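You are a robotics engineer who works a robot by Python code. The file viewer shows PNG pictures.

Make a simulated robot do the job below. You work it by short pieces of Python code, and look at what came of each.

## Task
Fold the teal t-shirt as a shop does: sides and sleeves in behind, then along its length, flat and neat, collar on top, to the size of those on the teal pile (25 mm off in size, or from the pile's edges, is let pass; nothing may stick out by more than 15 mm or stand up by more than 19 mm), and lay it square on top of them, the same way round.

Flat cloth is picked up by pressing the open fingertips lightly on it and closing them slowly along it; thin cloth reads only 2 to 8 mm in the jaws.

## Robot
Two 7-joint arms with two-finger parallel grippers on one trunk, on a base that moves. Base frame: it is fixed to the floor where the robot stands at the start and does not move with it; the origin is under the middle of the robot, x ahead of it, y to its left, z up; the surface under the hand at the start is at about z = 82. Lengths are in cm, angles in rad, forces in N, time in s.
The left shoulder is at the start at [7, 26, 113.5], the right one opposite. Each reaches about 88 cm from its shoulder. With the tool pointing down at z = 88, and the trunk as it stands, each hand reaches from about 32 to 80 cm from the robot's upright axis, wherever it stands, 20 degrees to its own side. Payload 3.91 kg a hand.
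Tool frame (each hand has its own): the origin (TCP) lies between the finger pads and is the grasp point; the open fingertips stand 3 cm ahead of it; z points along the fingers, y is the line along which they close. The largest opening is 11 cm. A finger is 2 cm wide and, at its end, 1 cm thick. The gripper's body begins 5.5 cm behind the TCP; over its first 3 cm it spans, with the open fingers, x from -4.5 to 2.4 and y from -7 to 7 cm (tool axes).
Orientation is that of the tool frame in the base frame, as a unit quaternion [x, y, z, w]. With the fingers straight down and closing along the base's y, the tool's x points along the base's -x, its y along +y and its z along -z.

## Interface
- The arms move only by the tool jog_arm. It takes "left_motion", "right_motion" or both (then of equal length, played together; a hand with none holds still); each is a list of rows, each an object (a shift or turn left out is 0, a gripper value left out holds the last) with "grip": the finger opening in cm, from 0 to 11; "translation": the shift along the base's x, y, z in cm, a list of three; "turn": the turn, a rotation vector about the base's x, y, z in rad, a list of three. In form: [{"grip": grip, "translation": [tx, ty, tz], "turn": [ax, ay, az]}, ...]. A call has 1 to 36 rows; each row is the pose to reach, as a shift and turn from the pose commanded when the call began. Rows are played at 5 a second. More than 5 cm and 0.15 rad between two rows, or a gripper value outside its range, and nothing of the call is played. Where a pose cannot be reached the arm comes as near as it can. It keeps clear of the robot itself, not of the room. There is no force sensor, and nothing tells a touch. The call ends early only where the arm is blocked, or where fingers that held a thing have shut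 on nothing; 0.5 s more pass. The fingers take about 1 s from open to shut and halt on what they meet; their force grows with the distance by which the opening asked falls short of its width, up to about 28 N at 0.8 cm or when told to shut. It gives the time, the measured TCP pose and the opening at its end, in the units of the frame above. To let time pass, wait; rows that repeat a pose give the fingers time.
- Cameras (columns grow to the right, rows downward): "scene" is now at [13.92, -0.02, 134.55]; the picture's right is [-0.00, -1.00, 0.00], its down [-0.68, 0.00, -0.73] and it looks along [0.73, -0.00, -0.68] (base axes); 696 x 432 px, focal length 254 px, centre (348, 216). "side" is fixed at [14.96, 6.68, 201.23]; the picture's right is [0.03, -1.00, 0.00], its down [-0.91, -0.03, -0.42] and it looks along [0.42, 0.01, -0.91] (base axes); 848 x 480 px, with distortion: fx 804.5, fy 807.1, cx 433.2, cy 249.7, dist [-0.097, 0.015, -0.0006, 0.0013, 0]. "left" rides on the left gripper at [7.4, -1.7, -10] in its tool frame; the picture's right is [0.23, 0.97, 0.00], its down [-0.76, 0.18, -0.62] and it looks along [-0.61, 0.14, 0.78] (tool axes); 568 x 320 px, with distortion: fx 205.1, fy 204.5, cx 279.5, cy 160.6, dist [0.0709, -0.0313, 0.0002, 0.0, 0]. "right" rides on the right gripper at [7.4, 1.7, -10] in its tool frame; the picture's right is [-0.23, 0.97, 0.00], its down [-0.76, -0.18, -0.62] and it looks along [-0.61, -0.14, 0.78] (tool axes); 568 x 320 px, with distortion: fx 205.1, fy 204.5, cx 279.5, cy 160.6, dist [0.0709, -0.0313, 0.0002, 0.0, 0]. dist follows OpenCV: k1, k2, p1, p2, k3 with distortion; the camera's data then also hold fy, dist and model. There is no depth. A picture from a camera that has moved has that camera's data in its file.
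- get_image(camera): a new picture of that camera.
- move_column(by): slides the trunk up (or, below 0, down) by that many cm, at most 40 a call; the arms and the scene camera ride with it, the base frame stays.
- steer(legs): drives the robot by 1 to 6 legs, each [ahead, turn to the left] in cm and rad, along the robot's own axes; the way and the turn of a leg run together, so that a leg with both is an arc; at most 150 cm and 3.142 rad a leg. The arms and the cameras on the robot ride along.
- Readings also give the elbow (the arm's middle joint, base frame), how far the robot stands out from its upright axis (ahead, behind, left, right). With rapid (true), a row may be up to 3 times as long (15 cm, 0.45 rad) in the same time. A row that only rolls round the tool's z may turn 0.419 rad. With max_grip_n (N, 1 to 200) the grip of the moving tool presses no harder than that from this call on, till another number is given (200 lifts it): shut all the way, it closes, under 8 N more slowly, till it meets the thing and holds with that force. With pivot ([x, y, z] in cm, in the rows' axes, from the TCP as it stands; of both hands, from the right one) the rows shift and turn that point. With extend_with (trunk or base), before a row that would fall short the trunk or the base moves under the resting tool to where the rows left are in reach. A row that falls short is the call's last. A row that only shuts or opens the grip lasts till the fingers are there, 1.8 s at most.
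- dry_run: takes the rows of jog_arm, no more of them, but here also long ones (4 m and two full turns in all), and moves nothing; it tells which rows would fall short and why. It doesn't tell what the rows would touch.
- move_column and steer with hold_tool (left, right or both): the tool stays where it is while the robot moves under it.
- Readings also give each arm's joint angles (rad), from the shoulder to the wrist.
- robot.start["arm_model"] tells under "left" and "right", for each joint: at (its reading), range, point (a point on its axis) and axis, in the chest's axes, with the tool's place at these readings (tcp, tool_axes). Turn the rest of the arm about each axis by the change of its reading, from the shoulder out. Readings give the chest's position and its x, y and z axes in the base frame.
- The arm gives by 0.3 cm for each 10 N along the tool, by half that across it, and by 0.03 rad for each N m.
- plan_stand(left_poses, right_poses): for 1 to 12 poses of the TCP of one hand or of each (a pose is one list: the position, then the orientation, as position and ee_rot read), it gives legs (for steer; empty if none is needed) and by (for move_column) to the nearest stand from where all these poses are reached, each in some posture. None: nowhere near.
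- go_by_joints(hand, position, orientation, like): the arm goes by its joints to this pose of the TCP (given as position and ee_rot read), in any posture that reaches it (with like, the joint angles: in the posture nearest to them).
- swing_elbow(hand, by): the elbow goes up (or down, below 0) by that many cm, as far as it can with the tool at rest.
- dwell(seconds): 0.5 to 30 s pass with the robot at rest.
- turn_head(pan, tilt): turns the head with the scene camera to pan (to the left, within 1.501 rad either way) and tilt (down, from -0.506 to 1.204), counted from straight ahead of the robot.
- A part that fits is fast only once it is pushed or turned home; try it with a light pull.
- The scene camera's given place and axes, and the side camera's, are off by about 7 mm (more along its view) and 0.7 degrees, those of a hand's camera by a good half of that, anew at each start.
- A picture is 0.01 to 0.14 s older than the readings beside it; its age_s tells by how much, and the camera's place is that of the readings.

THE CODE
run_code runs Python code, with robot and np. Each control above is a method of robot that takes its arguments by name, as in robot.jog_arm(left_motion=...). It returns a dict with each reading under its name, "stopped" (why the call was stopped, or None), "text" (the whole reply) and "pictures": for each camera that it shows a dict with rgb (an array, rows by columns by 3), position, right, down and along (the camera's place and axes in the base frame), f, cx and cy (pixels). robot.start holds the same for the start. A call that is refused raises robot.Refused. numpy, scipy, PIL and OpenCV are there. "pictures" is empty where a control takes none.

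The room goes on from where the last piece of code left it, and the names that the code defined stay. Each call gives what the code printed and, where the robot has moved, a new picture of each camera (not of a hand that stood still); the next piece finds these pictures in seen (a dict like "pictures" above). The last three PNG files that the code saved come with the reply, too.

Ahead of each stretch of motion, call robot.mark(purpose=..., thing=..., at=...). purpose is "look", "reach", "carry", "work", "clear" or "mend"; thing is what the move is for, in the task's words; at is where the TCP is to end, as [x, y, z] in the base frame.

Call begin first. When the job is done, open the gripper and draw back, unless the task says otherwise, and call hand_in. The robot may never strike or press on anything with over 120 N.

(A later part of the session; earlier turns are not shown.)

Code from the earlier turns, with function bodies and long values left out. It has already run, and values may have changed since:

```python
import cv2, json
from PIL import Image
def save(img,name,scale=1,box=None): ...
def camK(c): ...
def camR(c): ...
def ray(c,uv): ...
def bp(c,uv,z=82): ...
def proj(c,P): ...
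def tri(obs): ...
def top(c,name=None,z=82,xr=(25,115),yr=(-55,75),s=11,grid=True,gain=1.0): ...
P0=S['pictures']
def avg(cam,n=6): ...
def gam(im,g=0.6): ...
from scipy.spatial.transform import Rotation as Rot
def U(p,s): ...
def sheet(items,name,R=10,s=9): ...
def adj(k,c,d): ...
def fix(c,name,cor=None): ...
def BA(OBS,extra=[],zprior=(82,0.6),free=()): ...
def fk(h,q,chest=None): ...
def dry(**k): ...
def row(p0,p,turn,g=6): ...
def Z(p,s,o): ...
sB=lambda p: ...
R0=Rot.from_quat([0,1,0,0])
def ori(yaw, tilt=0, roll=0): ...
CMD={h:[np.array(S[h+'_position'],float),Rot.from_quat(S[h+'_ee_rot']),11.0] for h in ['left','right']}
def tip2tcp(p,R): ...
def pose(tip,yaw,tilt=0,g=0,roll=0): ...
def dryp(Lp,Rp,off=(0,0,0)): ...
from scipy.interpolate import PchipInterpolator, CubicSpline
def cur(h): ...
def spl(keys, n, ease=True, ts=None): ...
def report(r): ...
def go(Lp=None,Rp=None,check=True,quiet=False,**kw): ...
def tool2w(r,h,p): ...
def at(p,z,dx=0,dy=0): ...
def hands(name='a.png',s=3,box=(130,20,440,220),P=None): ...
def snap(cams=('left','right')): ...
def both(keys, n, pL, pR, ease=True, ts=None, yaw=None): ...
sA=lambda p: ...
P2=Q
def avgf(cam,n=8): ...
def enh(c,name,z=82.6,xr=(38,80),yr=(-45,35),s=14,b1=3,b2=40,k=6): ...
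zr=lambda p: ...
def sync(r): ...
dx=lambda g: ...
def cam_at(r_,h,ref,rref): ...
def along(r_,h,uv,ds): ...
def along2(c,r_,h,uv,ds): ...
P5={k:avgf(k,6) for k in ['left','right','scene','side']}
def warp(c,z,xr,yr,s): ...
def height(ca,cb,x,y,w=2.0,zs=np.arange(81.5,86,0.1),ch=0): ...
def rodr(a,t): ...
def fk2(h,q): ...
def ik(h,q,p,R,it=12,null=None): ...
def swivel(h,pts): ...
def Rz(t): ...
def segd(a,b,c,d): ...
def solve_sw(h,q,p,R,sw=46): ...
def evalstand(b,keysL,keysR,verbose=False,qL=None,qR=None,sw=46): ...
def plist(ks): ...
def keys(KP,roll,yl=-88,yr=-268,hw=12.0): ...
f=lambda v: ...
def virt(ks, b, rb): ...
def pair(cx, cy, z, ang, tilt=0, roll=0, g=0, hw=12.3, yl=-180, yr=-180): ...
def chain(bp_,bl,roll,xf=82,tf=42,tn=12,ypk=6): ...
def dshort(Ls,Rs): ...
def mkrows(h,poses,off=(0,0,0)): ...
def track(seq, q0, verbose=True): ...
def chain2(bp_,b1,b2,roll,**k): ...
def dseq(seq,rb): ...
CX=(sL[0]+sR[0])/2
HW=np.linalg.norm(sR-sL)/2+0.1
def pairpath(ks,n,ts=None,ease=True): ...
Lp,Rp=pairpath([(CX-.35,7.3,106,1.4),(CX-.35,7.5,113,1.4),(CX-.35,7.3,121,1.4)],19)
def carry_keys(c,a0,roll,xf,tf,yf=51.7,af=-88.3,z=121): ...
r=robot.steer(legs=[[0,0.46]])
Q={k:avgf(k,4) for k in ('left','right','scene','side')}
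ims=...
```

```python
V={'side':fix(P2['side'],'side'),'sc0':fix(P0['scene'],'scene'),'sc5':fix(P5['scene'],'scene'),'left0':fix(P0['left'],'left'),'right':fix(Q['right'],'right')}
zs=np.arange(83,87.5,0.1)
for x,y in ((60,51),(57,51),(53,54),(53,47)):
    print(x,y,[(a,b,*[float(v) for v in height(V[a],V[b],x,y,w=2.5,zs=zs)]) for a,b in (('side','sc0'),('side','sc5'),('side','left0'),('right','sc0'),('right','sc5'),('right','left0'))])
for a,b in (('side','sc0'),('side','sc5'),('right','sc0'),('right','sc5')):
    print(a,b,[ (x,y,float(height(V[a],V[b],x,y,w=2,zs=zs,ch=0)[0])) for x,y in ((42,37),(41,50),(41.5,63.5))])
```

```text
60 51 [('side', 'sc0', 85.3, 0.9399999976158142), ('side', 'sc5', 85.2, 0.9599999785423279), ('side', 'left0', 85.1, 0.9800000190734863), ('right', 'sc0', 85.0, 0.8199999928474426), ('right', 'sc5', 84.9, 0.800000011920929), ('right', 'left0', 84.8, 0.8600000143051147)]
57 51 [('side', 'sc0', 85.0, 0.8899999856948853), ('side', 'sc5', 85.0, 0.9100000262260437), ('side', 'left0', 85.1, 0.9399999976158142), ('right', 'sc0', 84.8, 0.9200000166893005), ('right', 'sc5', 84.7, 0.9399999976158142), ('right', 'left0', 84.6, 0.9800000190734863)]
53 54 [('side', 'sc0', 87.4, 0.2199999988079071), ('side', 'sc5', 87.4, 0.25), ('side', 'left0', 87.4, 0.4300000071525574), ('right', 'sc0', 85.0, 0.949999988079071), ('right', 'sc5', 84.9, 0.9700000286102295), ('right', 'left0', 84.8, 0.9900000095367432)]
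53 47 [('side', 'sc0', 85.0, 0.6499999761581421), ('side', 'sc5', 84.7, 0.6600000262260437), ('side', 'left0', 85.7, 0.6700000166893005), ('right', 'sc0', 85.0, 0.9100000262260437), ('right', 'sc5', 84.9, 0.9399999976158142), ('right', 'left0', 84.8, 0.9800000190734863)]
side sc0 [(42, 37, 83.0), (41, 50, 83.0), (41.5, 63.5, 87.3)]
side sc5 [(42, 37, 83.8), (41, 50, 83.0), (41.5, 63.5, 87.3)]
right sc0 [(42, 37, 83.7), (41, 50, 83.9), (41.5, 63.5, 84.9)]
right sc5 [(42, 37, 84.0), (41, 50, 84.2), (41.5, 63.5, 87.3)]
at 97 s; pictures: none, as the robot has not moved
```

```python
def ppath(ks,n,ts=None,ease=True):
    K=np.array([list(k)+[0]*(7-len(k)) for k in ks],float)
    if ts is None: ts=np.r_[0,np.cumsum(np.linalg.norm(np.diff(K[:,:3],axis=0),axis=1)+0.15*np.abs(np.diff(K[:,3:6],axis=0)).sum(1)+1e-3)]
    ts=np.array(ts,float)/ts[-1]; s=np.arange(1,n+1)/n
    if ease: s=0.25*s+0.75*(0.5-0.5*np.cos(np.pi*s))
    X=PchipInterpolator(ts,K)(np.clip(s,0,1)); P=[pair(*x,hw=HW) for x in X]
    return [p[0] for p in P],[p[1] for p in P],tuple(X[-1])
tl=tool2w(r,'left',[0,0,3]); tr=tool2w(r,'right',[0,0,3]); c=(tl+tr)/2; a0=np.degrees(np.arctan2(*(tr-tl)[[1,0]])); print(c,a0,np.linalg.norm(tr-tl)/2,HW)
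PA=-88.0
def yc(x): return 50.3+0.035*(x-42)
ks=[(c[0],c[1],121,a0,0,0)]+carry_keys(c,a0,14,82,42,yf=yc(82),af=PA)
Lp,Rp,KEND=ppath(ks,36,ts=[0,1,2,3,4,5])
mx=max(max((Lp[i+1][1]*Lp[i][1].inv()).magnitude(),np.linalg.norm(Lp[i+1][0]-Lp[i][0])/33) for i in range(35)); print(mx)
print('wall',track([(l,r_,(14.3,0,26.4,26)) for l,r_ in zip(Lp[3::4],Rp[3::4])],r,False))
robot.mark(purpose='carry',thing='teal t-shirt, to the teal pile',at=[float(v) for v in Lp[-1][0]])
r=go(Lp,Rp)
```

```text
[ 49.95  25.52 121.03] 27.461600654651814 12.203748619492783 12.228710772378076
0.09966441227087727
wall 65.94931351046458
t 105.2 stopped None
left tcp [ 79.57  63.4  123.16] tip [ 81.56  64.02 121.  ] err [-0.02  0.09 -0.  ] rot [ 0.05 -0.09  0.17] g 0.78 q [1.737, 0.222, -2.239, 0.572, -0.555, 0.302, -2.92] elbow [39.7, 48.3, 143.7]
right tcp [ 80.37  38.94 123.13] tip [ 82.35  39.56 120.96] err [-0.07  0.07 -0.03] rot [0.15 0.17 0.16] g 0.65 q [1.606, -0.408, -1.314, 0.255, -0.997, -0.723, 0.873] elbow [54.1, 10.6, 141.4]
base [14.26, 0.42, 0.461] chest [14.21, 0.06, 139.46] out [90.0, 28.0, 40.0, 34.0]
at 105 s; pictures: scene, right, left, side
```

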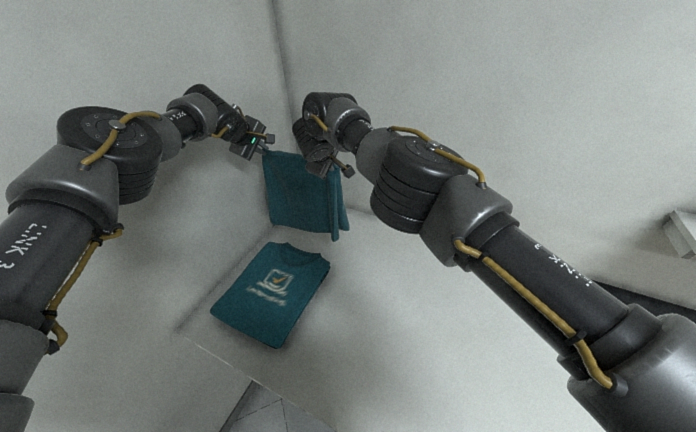

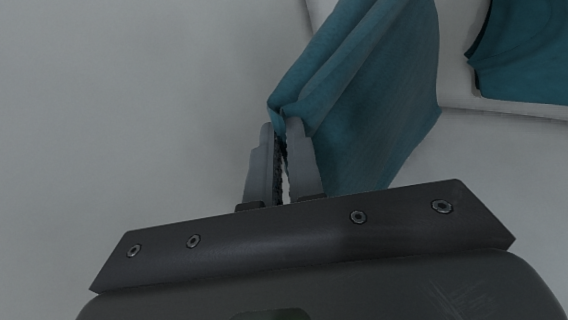

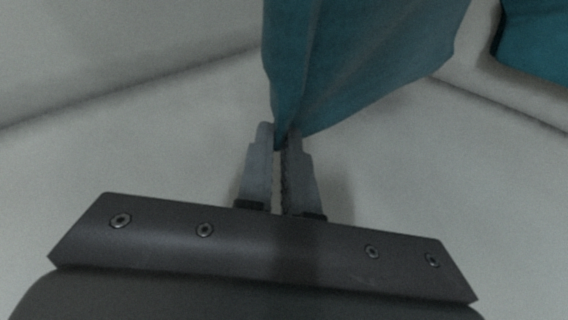

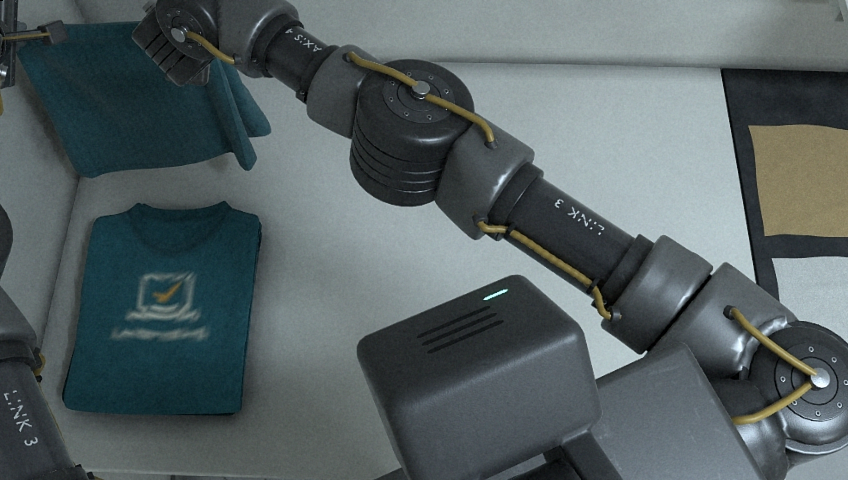

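```python
Q={k:avgf(k,4) for k in ('left','right','scene','side')}
save(gam(Q['side']['rgb']),'a.png',5,(0,0,300,230)); save(gam(Q['scene']['rgb']),'b.png',8,(240,130,370,280))
hands('c.png',P=Q,box=(230,0,530,200),s=3)
```

```text
at 107 s; pictures: a.png, b.png, c.png
```

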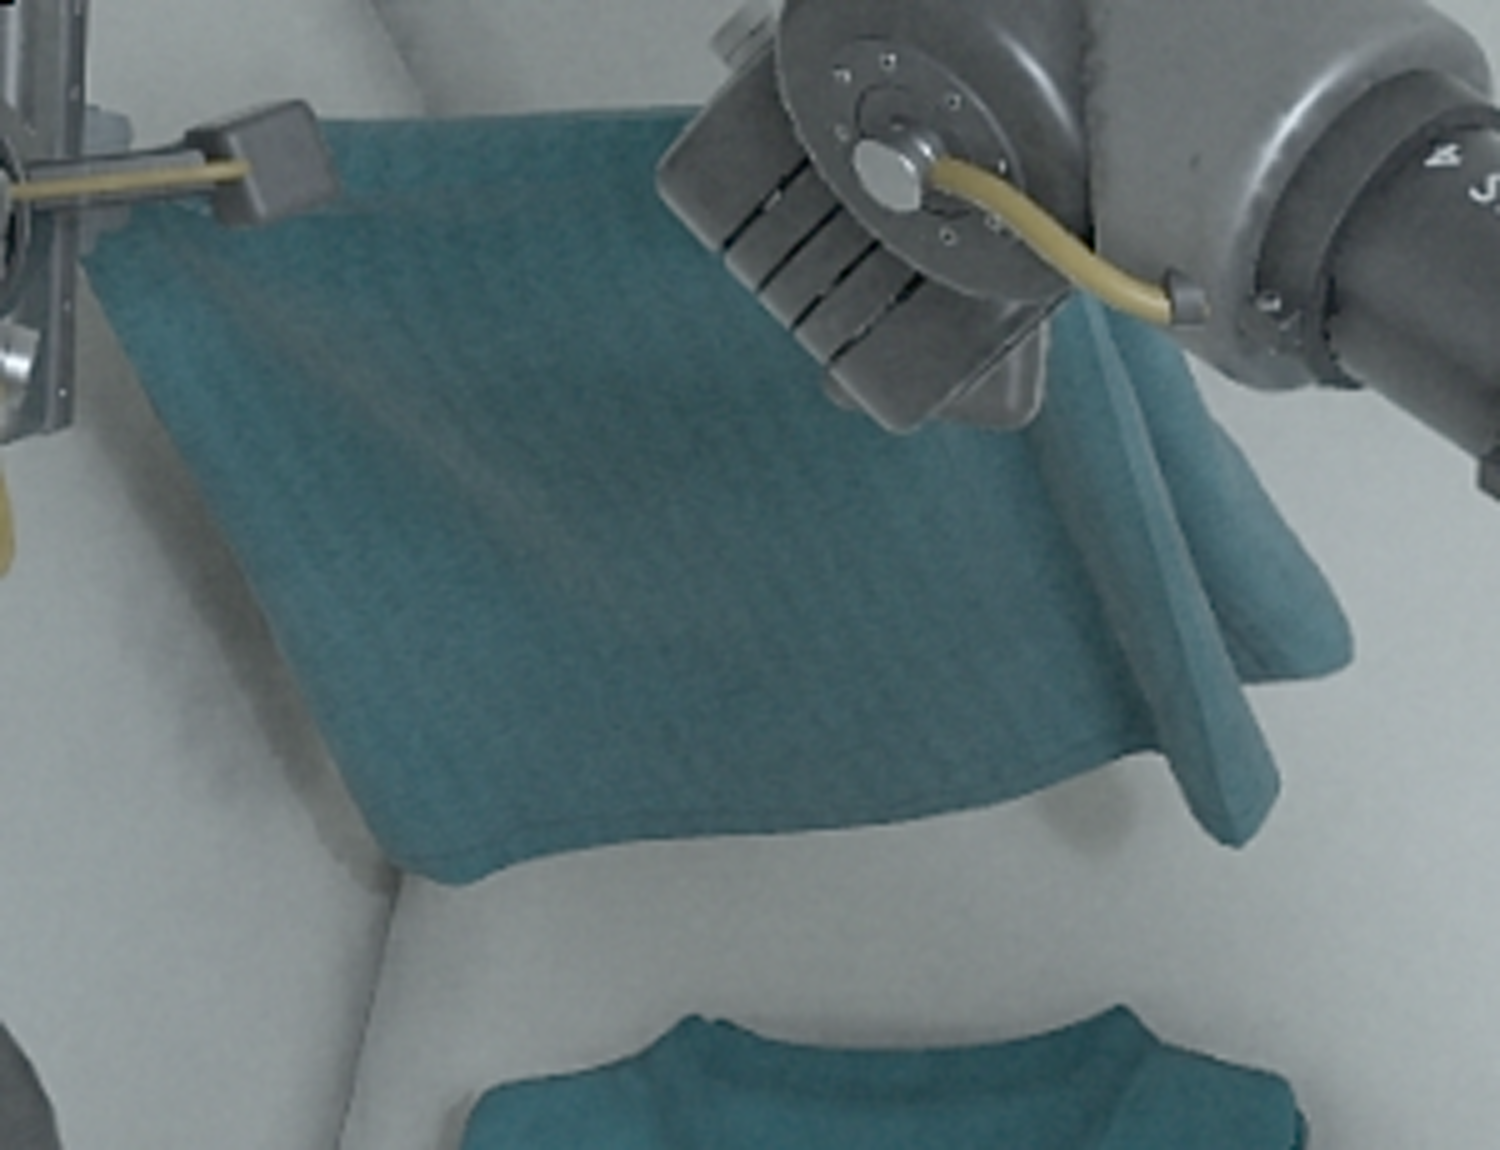

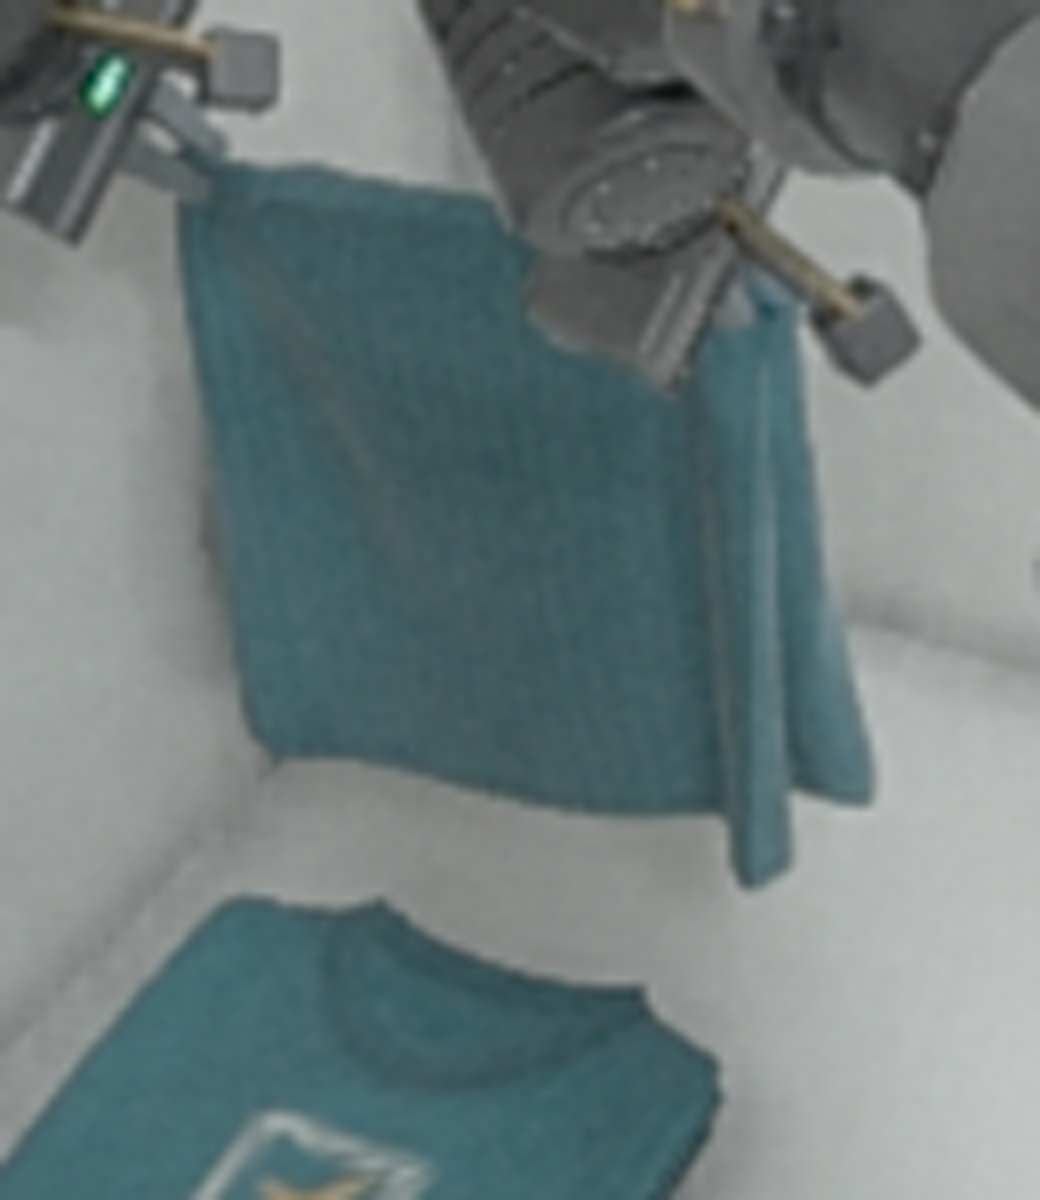

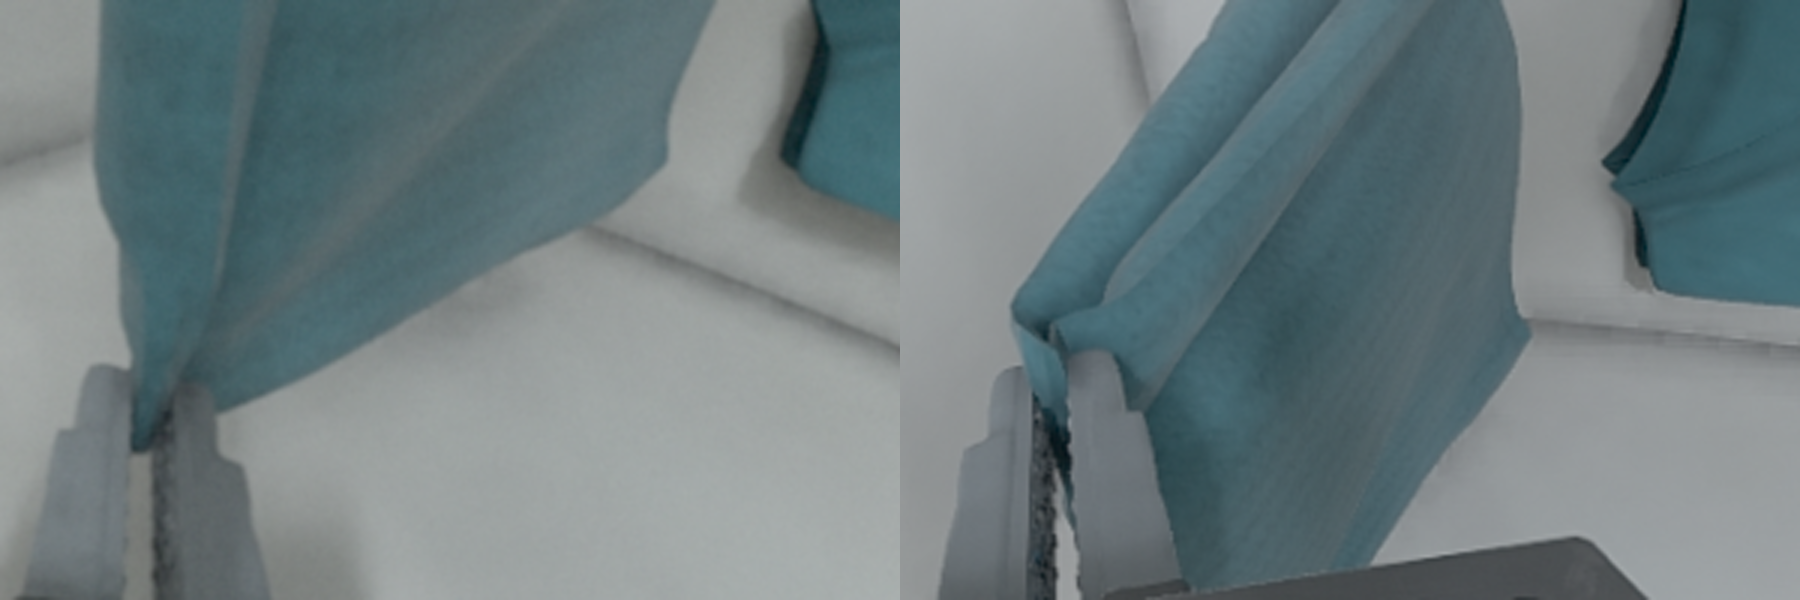

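```python
G={k:fix(Q[k],k) for k in Q}
za=lambda p:Z(p,5,(0,0)); zb=lambda p:Z(p,8,(240,130))
for k,(a,b) in {'hem L':((460,884),(280,762)),'hem R tip':((1240,848),(752,888)),'hem R valley':((1165,752),(725,815)),'shoulder R':((1345,668),(872,800))}.items(): print(k,tri([(G['side'],za(a)),(G['scene'],zb(b))]))
def pair2(cx,cy,z,ang,tilt,rl,rr,g=0):
    return pair(cx,cy,z,ang,tilt,rl,g,hw=HW)[0],pair(cx,cy,z,ang,tilt,rr,g,hw=HW)[1]
def kk(x,z,t,rl=14,rr=0,g=0): return pair2(x,yc(x),z,PA,t,rl,rr,g)
cb=(14.26,0.42,26.4,0)
for rr in (0,-5):
  for d,t1 in ((0,26.4),(3,28),(5,28),(5,31),(7,30)):
    b1=(14.26+d*np.cos(np.radians(27)),0.42+d*np.sin(np.radians(27)),t1,0)
    for x0 in (82,80):
        print(rr,d,t1,x0,dseq([(*kk(x,z,t,14,rr),b1) for x,z,t in ((x0,120,42),(x0,114,42),(77,113,40),(72,110,36),(66,105.5,30))],r))
```

```text
hem L (array([77.67, 64.8 , 89.98]), [array([ 0.1, -0.1]), array([-0.1,  0. ])])
hem R tip (array([78.47, 38.47, 92.44]), [array([ 0.7, -0.6]), array([-0.4,  0.2])])
hem R valley (array([81.08, 41.09, 93.61]), [array([ 0.1, -0.1]), array([-0.,  0.])])
shoulder R (array([84.31, 35.46, 93.99]), [array([ 1.5, -1. ]), array([-0.8,  0.2])])
0 0 26.4 82 right: row 1, 2, 3, 4, 5 (row 1: joint 2 at its end; short by 0.3 cm and 0.07 
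0 0 26.4 80 right: row 2, 4, 5 (row 2: joint 2 at its end; short by 4.7 cm and 0.017 
0 3 28 82 right: row 5 (row 5: the arm would meet the robot's body; short by 3.4 cm and 0.052 
0 3 28 80 right: row 5 (row 5: the arm would meet the robot's body; short by 3.4 cm and 0.052 
0 5 28 82 right: row 5 (row 5: the arm would meet the robot's body; short by 4.2 cm and 0.052 
0 5 28 80 right: row 5 (row 5: the arm would meet the robot's body; short by 4.3 cm and 0.07 
0 5 31 82 right: row 5 (row 5: joint 2, 5 at its end; short by 3.7 cm and 0.052 
0 5 31 80 right: row 5 (row 5: the arm would meet the robot's body; short by 5.8 cm and 0.087 
0 7 30 82 right: row 4, 5 (row 4: the arm would meet the robot's body; short by 3.5 cm and 0.035 
0 7 30 80 right: row 4, 5 (row 4: joint 2, 5 at its end; short by 1.0 cm and 0.017 
-5 0 26.4 82 right: row 1, 2, 3, 4, 5 (row 1: joint 2 at its end; short by 0.6 cm and 0.14 
-5 0 26.4 80 right: row 1, 2, 3, 4, 5 (row 1: joint 2 at its end; short by 0.8 cm and 0.122 
-5 3 28 82 right: row 4, 5 (row 4: the arm would meet the robot's body; short by 0.9 cm and 0.017 
-5 3 28 80 right: row 5 (row 5: the arm would meet the robot's body; short by 7.2 cm and 0.105 
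-5 5 28 82 right: row 4, 5 (row 4: the arm would meet the robot's body; short by 0.6 cm and 0.0 
-5 5 28 80 right: row 4, 5 (row 4: the arm would meet the robot's body; short by 0.6 cm and 0.0 
-5 5 31 82 right: row 4, 5 (row 4: the arm would meet the robot's body; short by 1.3 cm and 0.017 
-5 5 31 80 right: row 4, 5 (row 4: the arm would meet the robot's body; short by 1.2 cm and 0.017 
-5 7 30 82 right: row 4, 5 (row 4: the arm would meet the robot's body; short by 4.6 cm and 0.052 
-5 7 30 80 right: row 4, 5 (row 4: the arm would meet the robot's body; short by 4.5 cm and 0.052
at 107 s; pictures: scene, side
```

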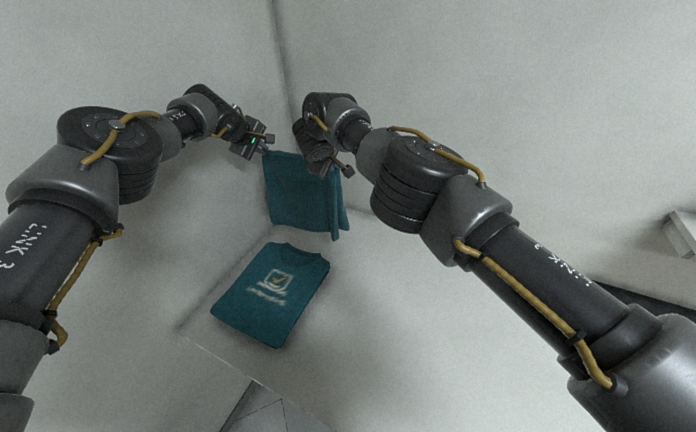

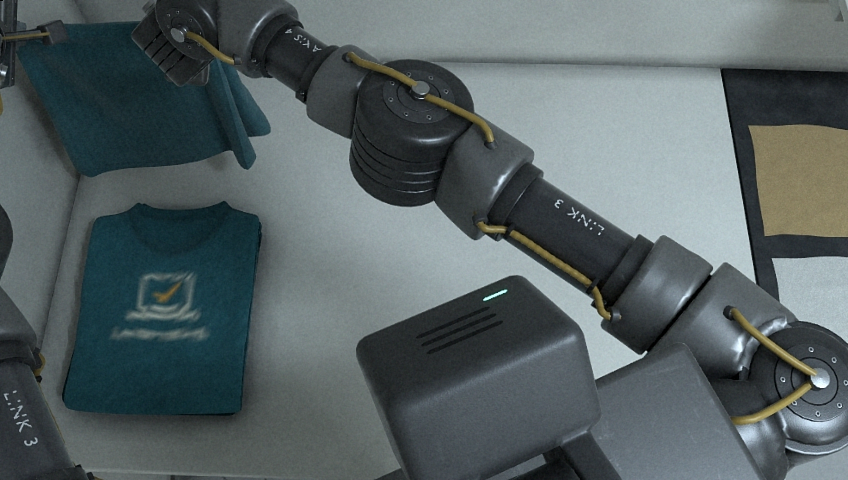

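```python
def pair3(cx,cy,z,ang,tilt,ll,lr,g=0,sp=0):
    # lean (ll, lr) is about the pads' normal, so the ridge is not twisted; >0: fingers point toward +y
    d=Rz(ang).apply([1,0,0]); out=[]
    for s,l in ((-1,ll),(1,lr)):
        R=Rz(ang+90)*Rot.from_euler('y',-tilt,degrees=True)*Rot.from_euler('x',l,degrees=True)*Rz(-270)*R0
        p=np.array([cx,cy,z])+s*(HW+sp/2)*d; out.append((tip2tcp(p,R),R,g))
    return out
def k3(x,z,t,ll=12,lr=0,g=0): return pair3(x,yc(x),z,PA,t,ll,lr,g)
far=((81,119,38),(81,114,38),(77,113,36),(72,110,34))
near=((72,110,34),(66,105.5,30),(57,97.5,26),(49,90.5,22),(44,86.5,18),(41,86.5,8),(40,92,3))
for lr in (0,4):
  for d,t1 in ((3,28),(5,30),(6,34),(8,36),(10,40)):
    m=np.radians((26.4+t1)/2); b1=(14.26+d*np.cos(m),0.42+d*np.sin(m),t1,0)
    s1=[(*k3(x,z,t,12,lr),b1) for x,z,t in far]
    print('far',lr,d,t1,dseq(s1,r))
    for t2 in (40,46,52):
        b2=(b1[0],b1[1],t2,0); s2=s1+[(*k3(x,z,t,12,lr),b2) for x,z,t in near]
        print('    near',t2,round(track([(a,b,(c[0],c[1],c[2],26)) for a,b,c in s2],r,False),1),dseq(s2,r))
```

```text
far 0 3 28 every row is in reach
    near 40 68.5 right: row 5, 6, 7, 8, 9, 10, 11 (row 5: the arm would meet the robot's body; short by 4.6 cm and 0.07 
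    near 46 66.4 right: row 5, 6, 7, 8, 9, 10, 11 (row 5: the arm would meet the robot's body; short by 12.4 cm and 0.192 
    near 52 66.3 left: row 5 (row 5: the arm would meet the other arm; short by 5.6 cm and 0.07  | right: row 5, 6, 7, 10, 11 (row 5: the arm would meet the robot's body; short by 19.4 cm and 0.297 
far 0 5 30 every row is in reach
    near 40 70.0 right: row 5, 6, 7, 8, 9, 10, 11 (row 5: the arm would meet the robot's body; short by 10.9 cm and 0.175 
    near 46 67.9 left: row 7 (row 7: the arm would meet the other arm; short by 11.7 cm and 0.07  | right: row 5, 6, 7 (row 5: the arm would meet the robot's body; short by 17.5 cm and 0.279 
    near 52 67.0 left: row 5 (row 5: the arm would meet the other arm; short by 7.9 cm and 0.105  | right: row 5, 6, 7, 8, 10, 11 (row 5: the arm would meet the robot's body; short by 24.1 cm and 0.384 
far 0 6 34 every row is in reach
    near 40 70.8 right: row 8, 9, 10, 11 (row 8: joint 2, 5 at its end; short by 3.6 cm and 0.017 
    near 46 68.8 right: row 9 (row 9: the arm would meet the robot's body; short by 2.5 cm and 0.035 
    near 52 66.5 every row is in reach
far 0 8 36 every row is in reach
    near 40 72.3 right: row 8, 9, 10, 11 (row 8: joint 2, 5 at its end; short by 5.9 cm and 0.035 
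    near 46 70.4 right: row 9 (row 9: the arm would meet the robot's body; short by 3.5 cm and 0.035 
    near 52 68.2 every row is in reach
far 0 10 40 every row is in reach
    near 40 73.9 right: row 8, 9, 10, 11 (row 8: joint 2, 5 at its end; short by 7.1 cm and 0.035 
    near 46 72.1 right: row 9, 10 (row 9: the arm would meet the robot's body; short by 4.3 cm and 0.052 
    near 52 70.0 every row is in reach
far 4 3 28 every row is in reach
    near 40 68.5 right: row 5, 6, 7, 8, 9, 10, 11 (row 5: the arm would meet the robot's body; short by 4.3 cm and 0.07 
    near 46 66.4 right: row 5, 6, 7, 8, 9, 10, 11 (row 5: the arm would meet the robot's body; short by 12.1 cm and 0.192 
    near 52 66.3 left: row 5 (row 5: the arm would meet the other arm; short by 4.7 cm and 0.052  | right: row 5, 6, 10, 11 (row 5: the arm would meet the robot's body; short by 19.5 cm and 0.314 
far 4 5 30 every row is in reach
    near 40 70.0 right: row 9, 10 (row 9: the arm would meet the robot's body; short by 6.2 cm and 0.07 
    near 46 67.9 every row is in reach
    near 52 67.0 every row is in reach
far 4 6 34 every row is in reach
    near 40 70.8 right: row 8, 9, 10 (row 8: the arm would meet the robot's body; short by 0.3 cm and 0.0 
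    near 46 68.8 every row is in reach
    near 52 66.5 every row is in reach
far 4 8 36 every row is in reach
    near 40 72.3 right: row 8, 9, 10 (row 8: the arm would meet the robot's body; short by 0.9 cm and 0.0 
    near 46 70.4 right: row 9 (row 9: the arm would meet the robot's body; short by 1.6 cm and 0.017 
    near 52 68.2 every row is in reach
far 4 10 40 every row is in reach
    near 40 73.9 right: row 8, 9, 10, 11 (row 8: joint 2, 5 at its end; short by 2.4 cm and 0.017 
    near 46 72.1 right: row 9 (row 9: the arm would meet the robot's body; short by 2.7 cm and 0.035 
    near 52 70.0 every row is in reach
at 107 s; pictures: scene, side
```

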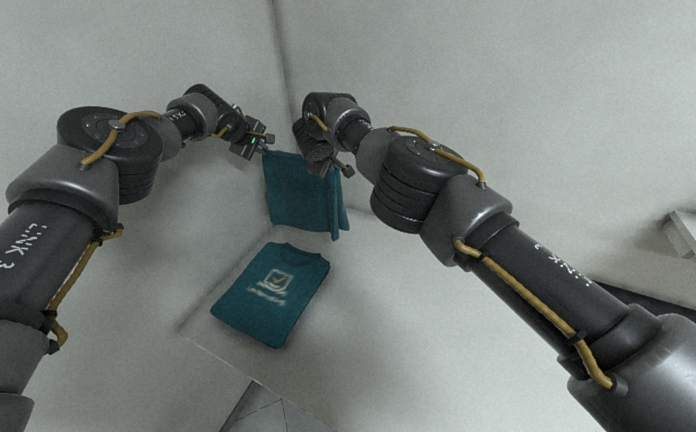

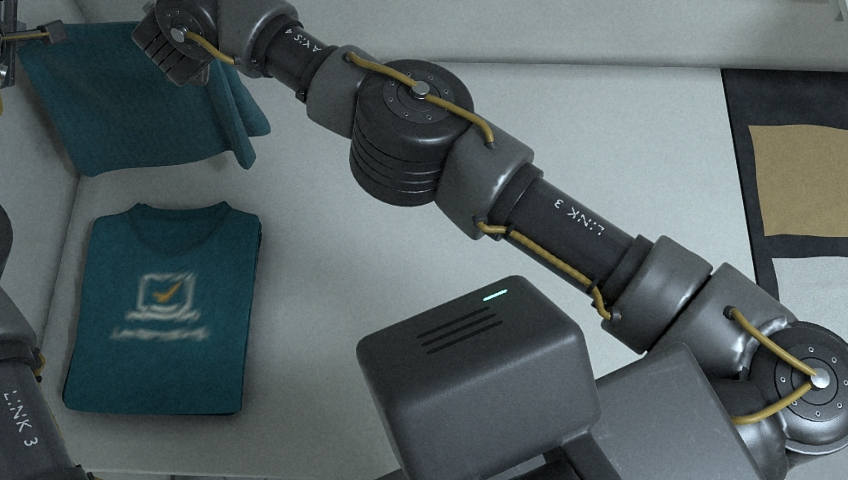

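```python
robot.mark(purpose='carry',thing='teal t-shirt, onto the teal pile',at=[79.5,63.4,119.0])
old={h:CMD[h][0].copy() for h in CMD}
r=robot.steer(legs=[[6,0.133]],hold_tool='both'); report(r); print(r['text'][:200]); sync(r)
bx,by,hh=r['robot x, y, heading']; b1=(bx,by,np.degrees(hh),0)
s1=[(*k3(x,z,t,12,0),b1) for x,z,t in far]
print('far',dseq(s1,r))
for t2 in (46,50,54):
    s2=s1+[(*k3(x,z,t,12,0),(bx,by,t2,0)) for x,z,t in near]
    print('near',t2,round(track([(a,b,(c[0],c[1],c[2],26)) for a,b,c in s2],r,False),1),dseq(s2,r))
def lay(ks,n,ts=None,ease=True,first=True):
    # ks: (x, z, tilt, lean left, lean right, grip, dy); starts from the commanded poses
    P=[pair3(k[0],yc(k[0])+k[6],k[1],PA,k[2],k[3],k[4],k[5]) for k in ks]
    if ts is None:
        c=np.array([(CMD['left'][0]+CMD['right'][0])/2]+[(p[0][0]+p[1][0])/2 for p in P]); ts=np.r_[0,np.cumsum(np.linalg.norm(np.diff(c,axis=0),axis=1)+1e-3)]
    return spl([cur('left')]+[p[0] for p in P],n,ease,ts),spl([cur('right')]+[p[1] for p in P],n,ease,ts)
Lp,Rp=lay([(81.5,117.5,36,10,0,0,0)],9)
r=go(Lp,Rp)
Q={k:avgf(k,3) for k in ('left','right','scene','side')}
save(gam(Q['side']['rgb']),'a.png',5,(0,0,300,260)); hands('c.png',P=Q,box=(230,0,530,200),s=3)
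```

```text
t 111.1 stopped None
left tcp [ 79.54  63.37 123.21] tip [ 81.53  64.   121.05] err [-0.05  0.06  0.05] rot [ 0.14 -0.12  0.38] g 0.78 q [1.798, 0.182, -2.175, 0.857, -0.578, 0.134, -2.861] elbow [39.0, 52.9, 146.2]
right tcp [ 80.34  38.95 123.13] tip [ 82.32  39.56 120.96] err [-0.1   0.08 -0.03] rot [-0.08  0.1   0.06] g 0.65 q [1.698, -0.059, -1.627, 1.089, -1.463, -0.614, 1.765] elbow [67.6, 10.7, 144.0]
base [19.9, 2.98, 0.589] chest [19.41, 3.04, 139.38] out [87.0, 28.0, 39.0, 32.0]
t: 111.1
left_position: [79.54, 63.37, 123.21]
left_ee_rot: [-0.638, 0.673, -0.164, 0.337]
left_grip_width: 0.78
left_joint angles: [1.798, 0.182, -2.175, 0.857, -0.578, 0.134, -2.861]
left_elbow: [39
far every row is in reach
near 46 68.5 right: row 9 (row 9: the arm would meet the robot's body; short by 1.8 cm and 0.017 
near 50 67.0 every row is in reach
near 54 66.4 every row is in reach
t 114.6 stopped None
left tcp [ 79.34  63.3  119.87] tip [ 81.06  63.88 117.48] err [-0.02 -0.02 -0.02] rot [ 0.08  0.04 -0.18] g 0.78 q [1.73, 0.091, -2.187, 0.656, -0.675, 0.271, -2.786] elbow [41.4, 50.4, 143.6]
right tcp [ 80.18  39.45 119.91] tip [ 81.94  39.52 117.48] err [ 0.02  0.05 -0.02] rot [0.19 0.08 0.02] g 0.61 q [1.742, -0.271, -1.939, 0.716, -1.403, -0.208, 1.55] elbow [61.8, 15.8, 144.3]
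base [19.89, 2.97, 0.589] chest [19.4, 3.08, 139.36] out [86.0, 28.0, 35.0, 33.0]
at 115 s; pictures: scene, right, left, side, a.png, c.png
```

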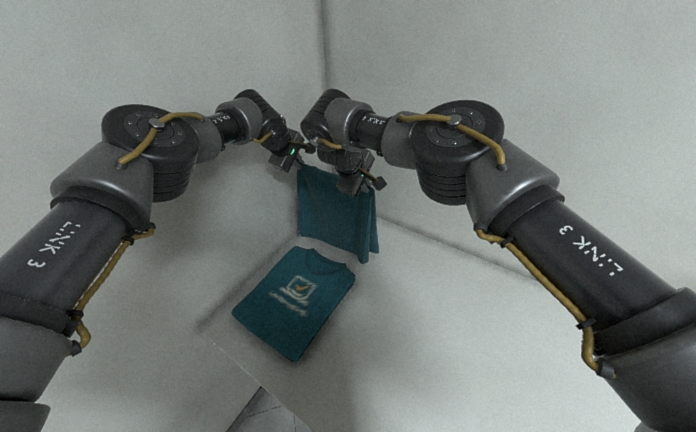

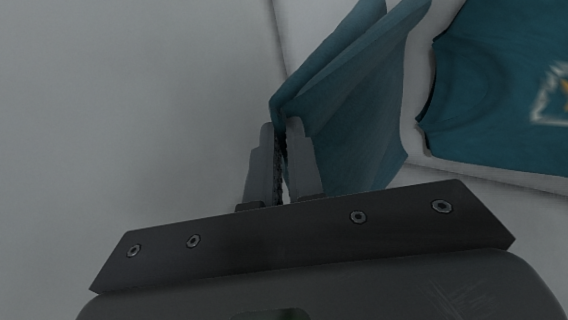

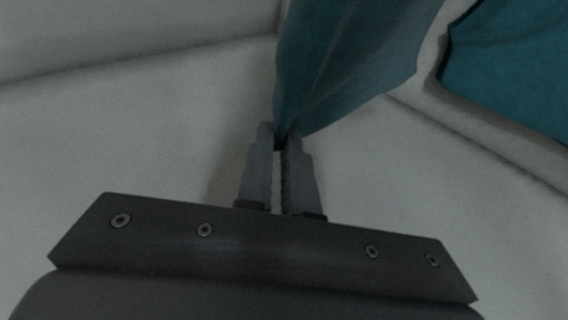

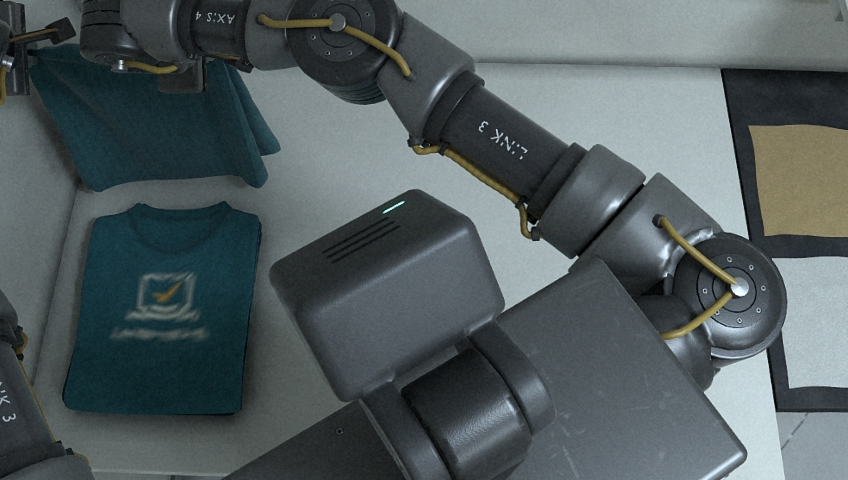

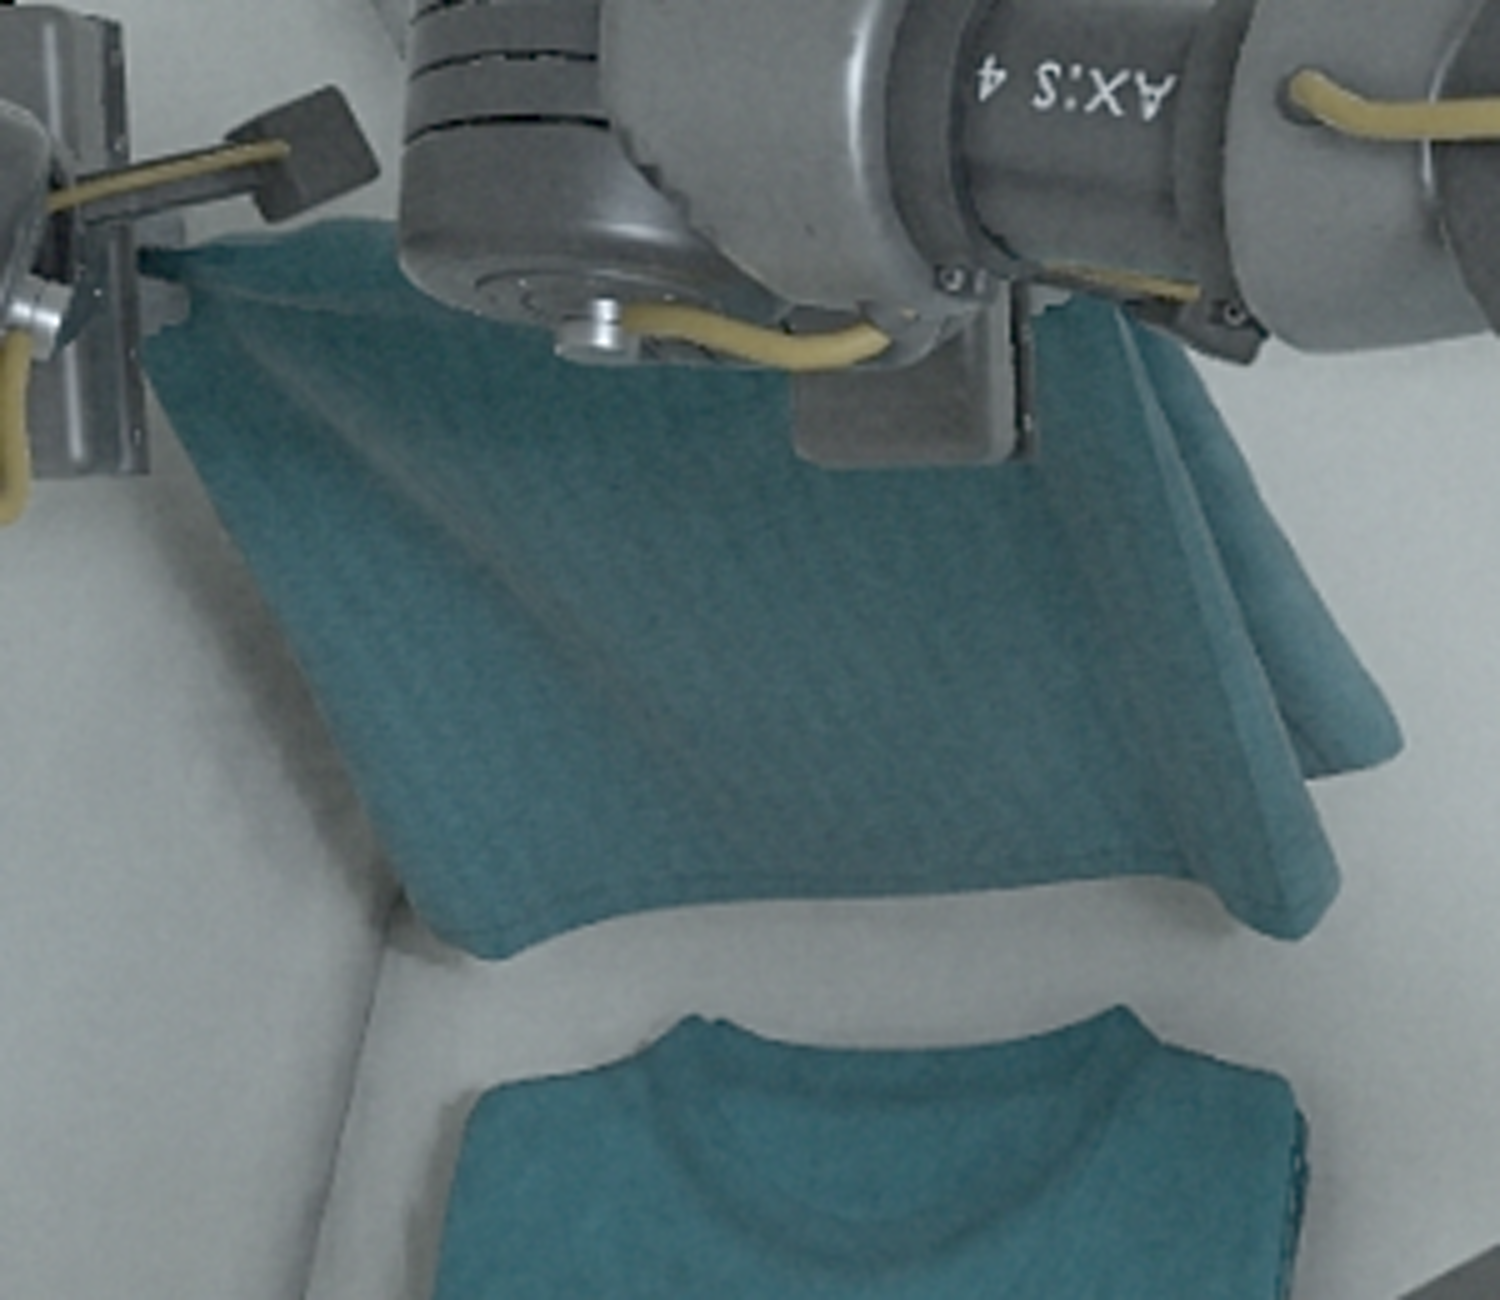

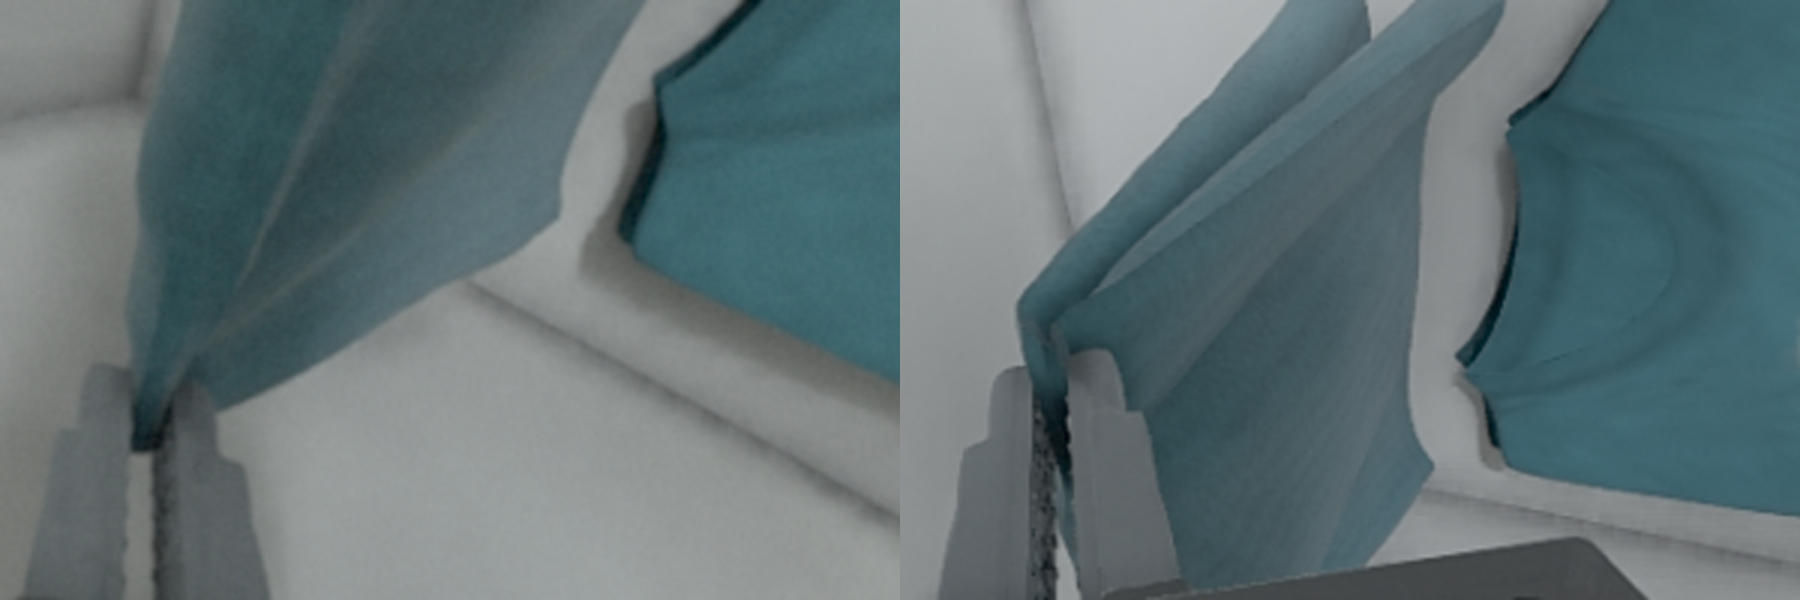

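```python
G={k:fix(Q[k],k) for k in Q}
zl=lambda p:Z(p,3,(230,0)); zr=lambda p:Z((p[0]-900,p[1]),3,(230,0))
print('hem L',tri([(G['side'],za((497,960))),(G['left'],zl((560,215))),(G['right'],zr((1434,466)))]))
print('hem R',tri([(G['side'],za((1295,940))),(G['right'],zr((1502,12)))]))
print('valley',tri([(G['side'],za((1180,877))),(G['right'],zr((1435,100)))]))
print('sh R',tri([(G['side'],za((1400,750))),(G['right'],zr((1360,-5)))]))
print('pile collarL',tri([(G['side'],za((715,1020))),(G['left'],zl((657,75))),(G['right'],zr((1462,375)))]))
print('pile collarR',tri([(G['side'],za((1122,1005))),(G['right'],zr((1508,128)))]))
print('pile shL',tri([(G['side'],za((480,1090))),(G['left'],zl((635,252))),(G['right'],zr((1506,468)))]))
```

```text
hem L (array([76.41, 64.45, 86.94]), [array([-0. ,  0.7]), array([ 0.2, -0.7]), array([-0.5,  0.5])])
hem R (array([77.87, 37.82, 87.41]), [array([-0.6,  0.1]), array([-0. , -0.8])])
valley (array([79.79, 41.35, 87.98]), [array([2., 0.]), array([-0.1,  2.6])])
sh R (array([83.51, 35.33, 89.73]), [array([-4.7,  1.2]), array([-1.5, -6.4])])
pile collarL (array([76.55, 58.54, 83.42]), [array([-2. , -0.9]), array([2.6, 1.1]), array([-1.3, -1.9])])
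pile collarR (array([76.88, 43.76, 84.42]), [array([1.5, 0.1]), array([-0.3,  1.8])])
pile shL (array([72.38, 64.74, 85.4 ]), [array([-0. ,  0.7]), array([-0.1, -1.2]), array([-0. ,  0.7])])
at 115 s; pictures: none, as the robot has not moved
```

```python
Lp,Rp=lay([(80.3,114.9,36,10,0,0,0),(76,113.6,35,10,0,0,0),(69,111.0,33,10,0,0,0)],15)
robot.mark(purpose='carry',thing='teal t-shirt, onto the teal pile',at=[float(v) for v in Lp[-1][0]])
r=go(Lp,Rp)
Q={k:avgf(k,3) for k in ('left','right','scene','side')}
save(gam(Q['side']['rgb']),'a.png',4,(0,80,320,330)); hands('c.png',P=Q,box=(200,0,500,200),s=3)
```

```text
t 118.3 stopped None
left tcp [ 66.95  62.94 113.51] tip [ 68.53  63.51 111.02] err [-0.03  0.05  0.03] rot [ 0.01  0.27 -0.11] g 0.78 q [1.778, 0.454, -2.161, 1.367, -0.661, -0.11, -2.688] elbow [31.5, 59.8, 144.9]
right tcp [ 67.82  39.02 113.46] tip [ 69.46  39.07 110.95] err [ 0.03  0.05 -0.06] rot [-0.11 -0.21  0.08] g 0.61 q [1.782, -0.372, -2.112, 1.141, -1.367, -0.079, 2.07] elbow [58.8, 17.7, 145.0]
base [19.89, 2.97, 0.589] chest [19.41, 3.1, 139.38] out [76.0, 28.0, 49.0, 33.0]
at 120 s; pictures: scene, right, left, side, a.png, c.png
```

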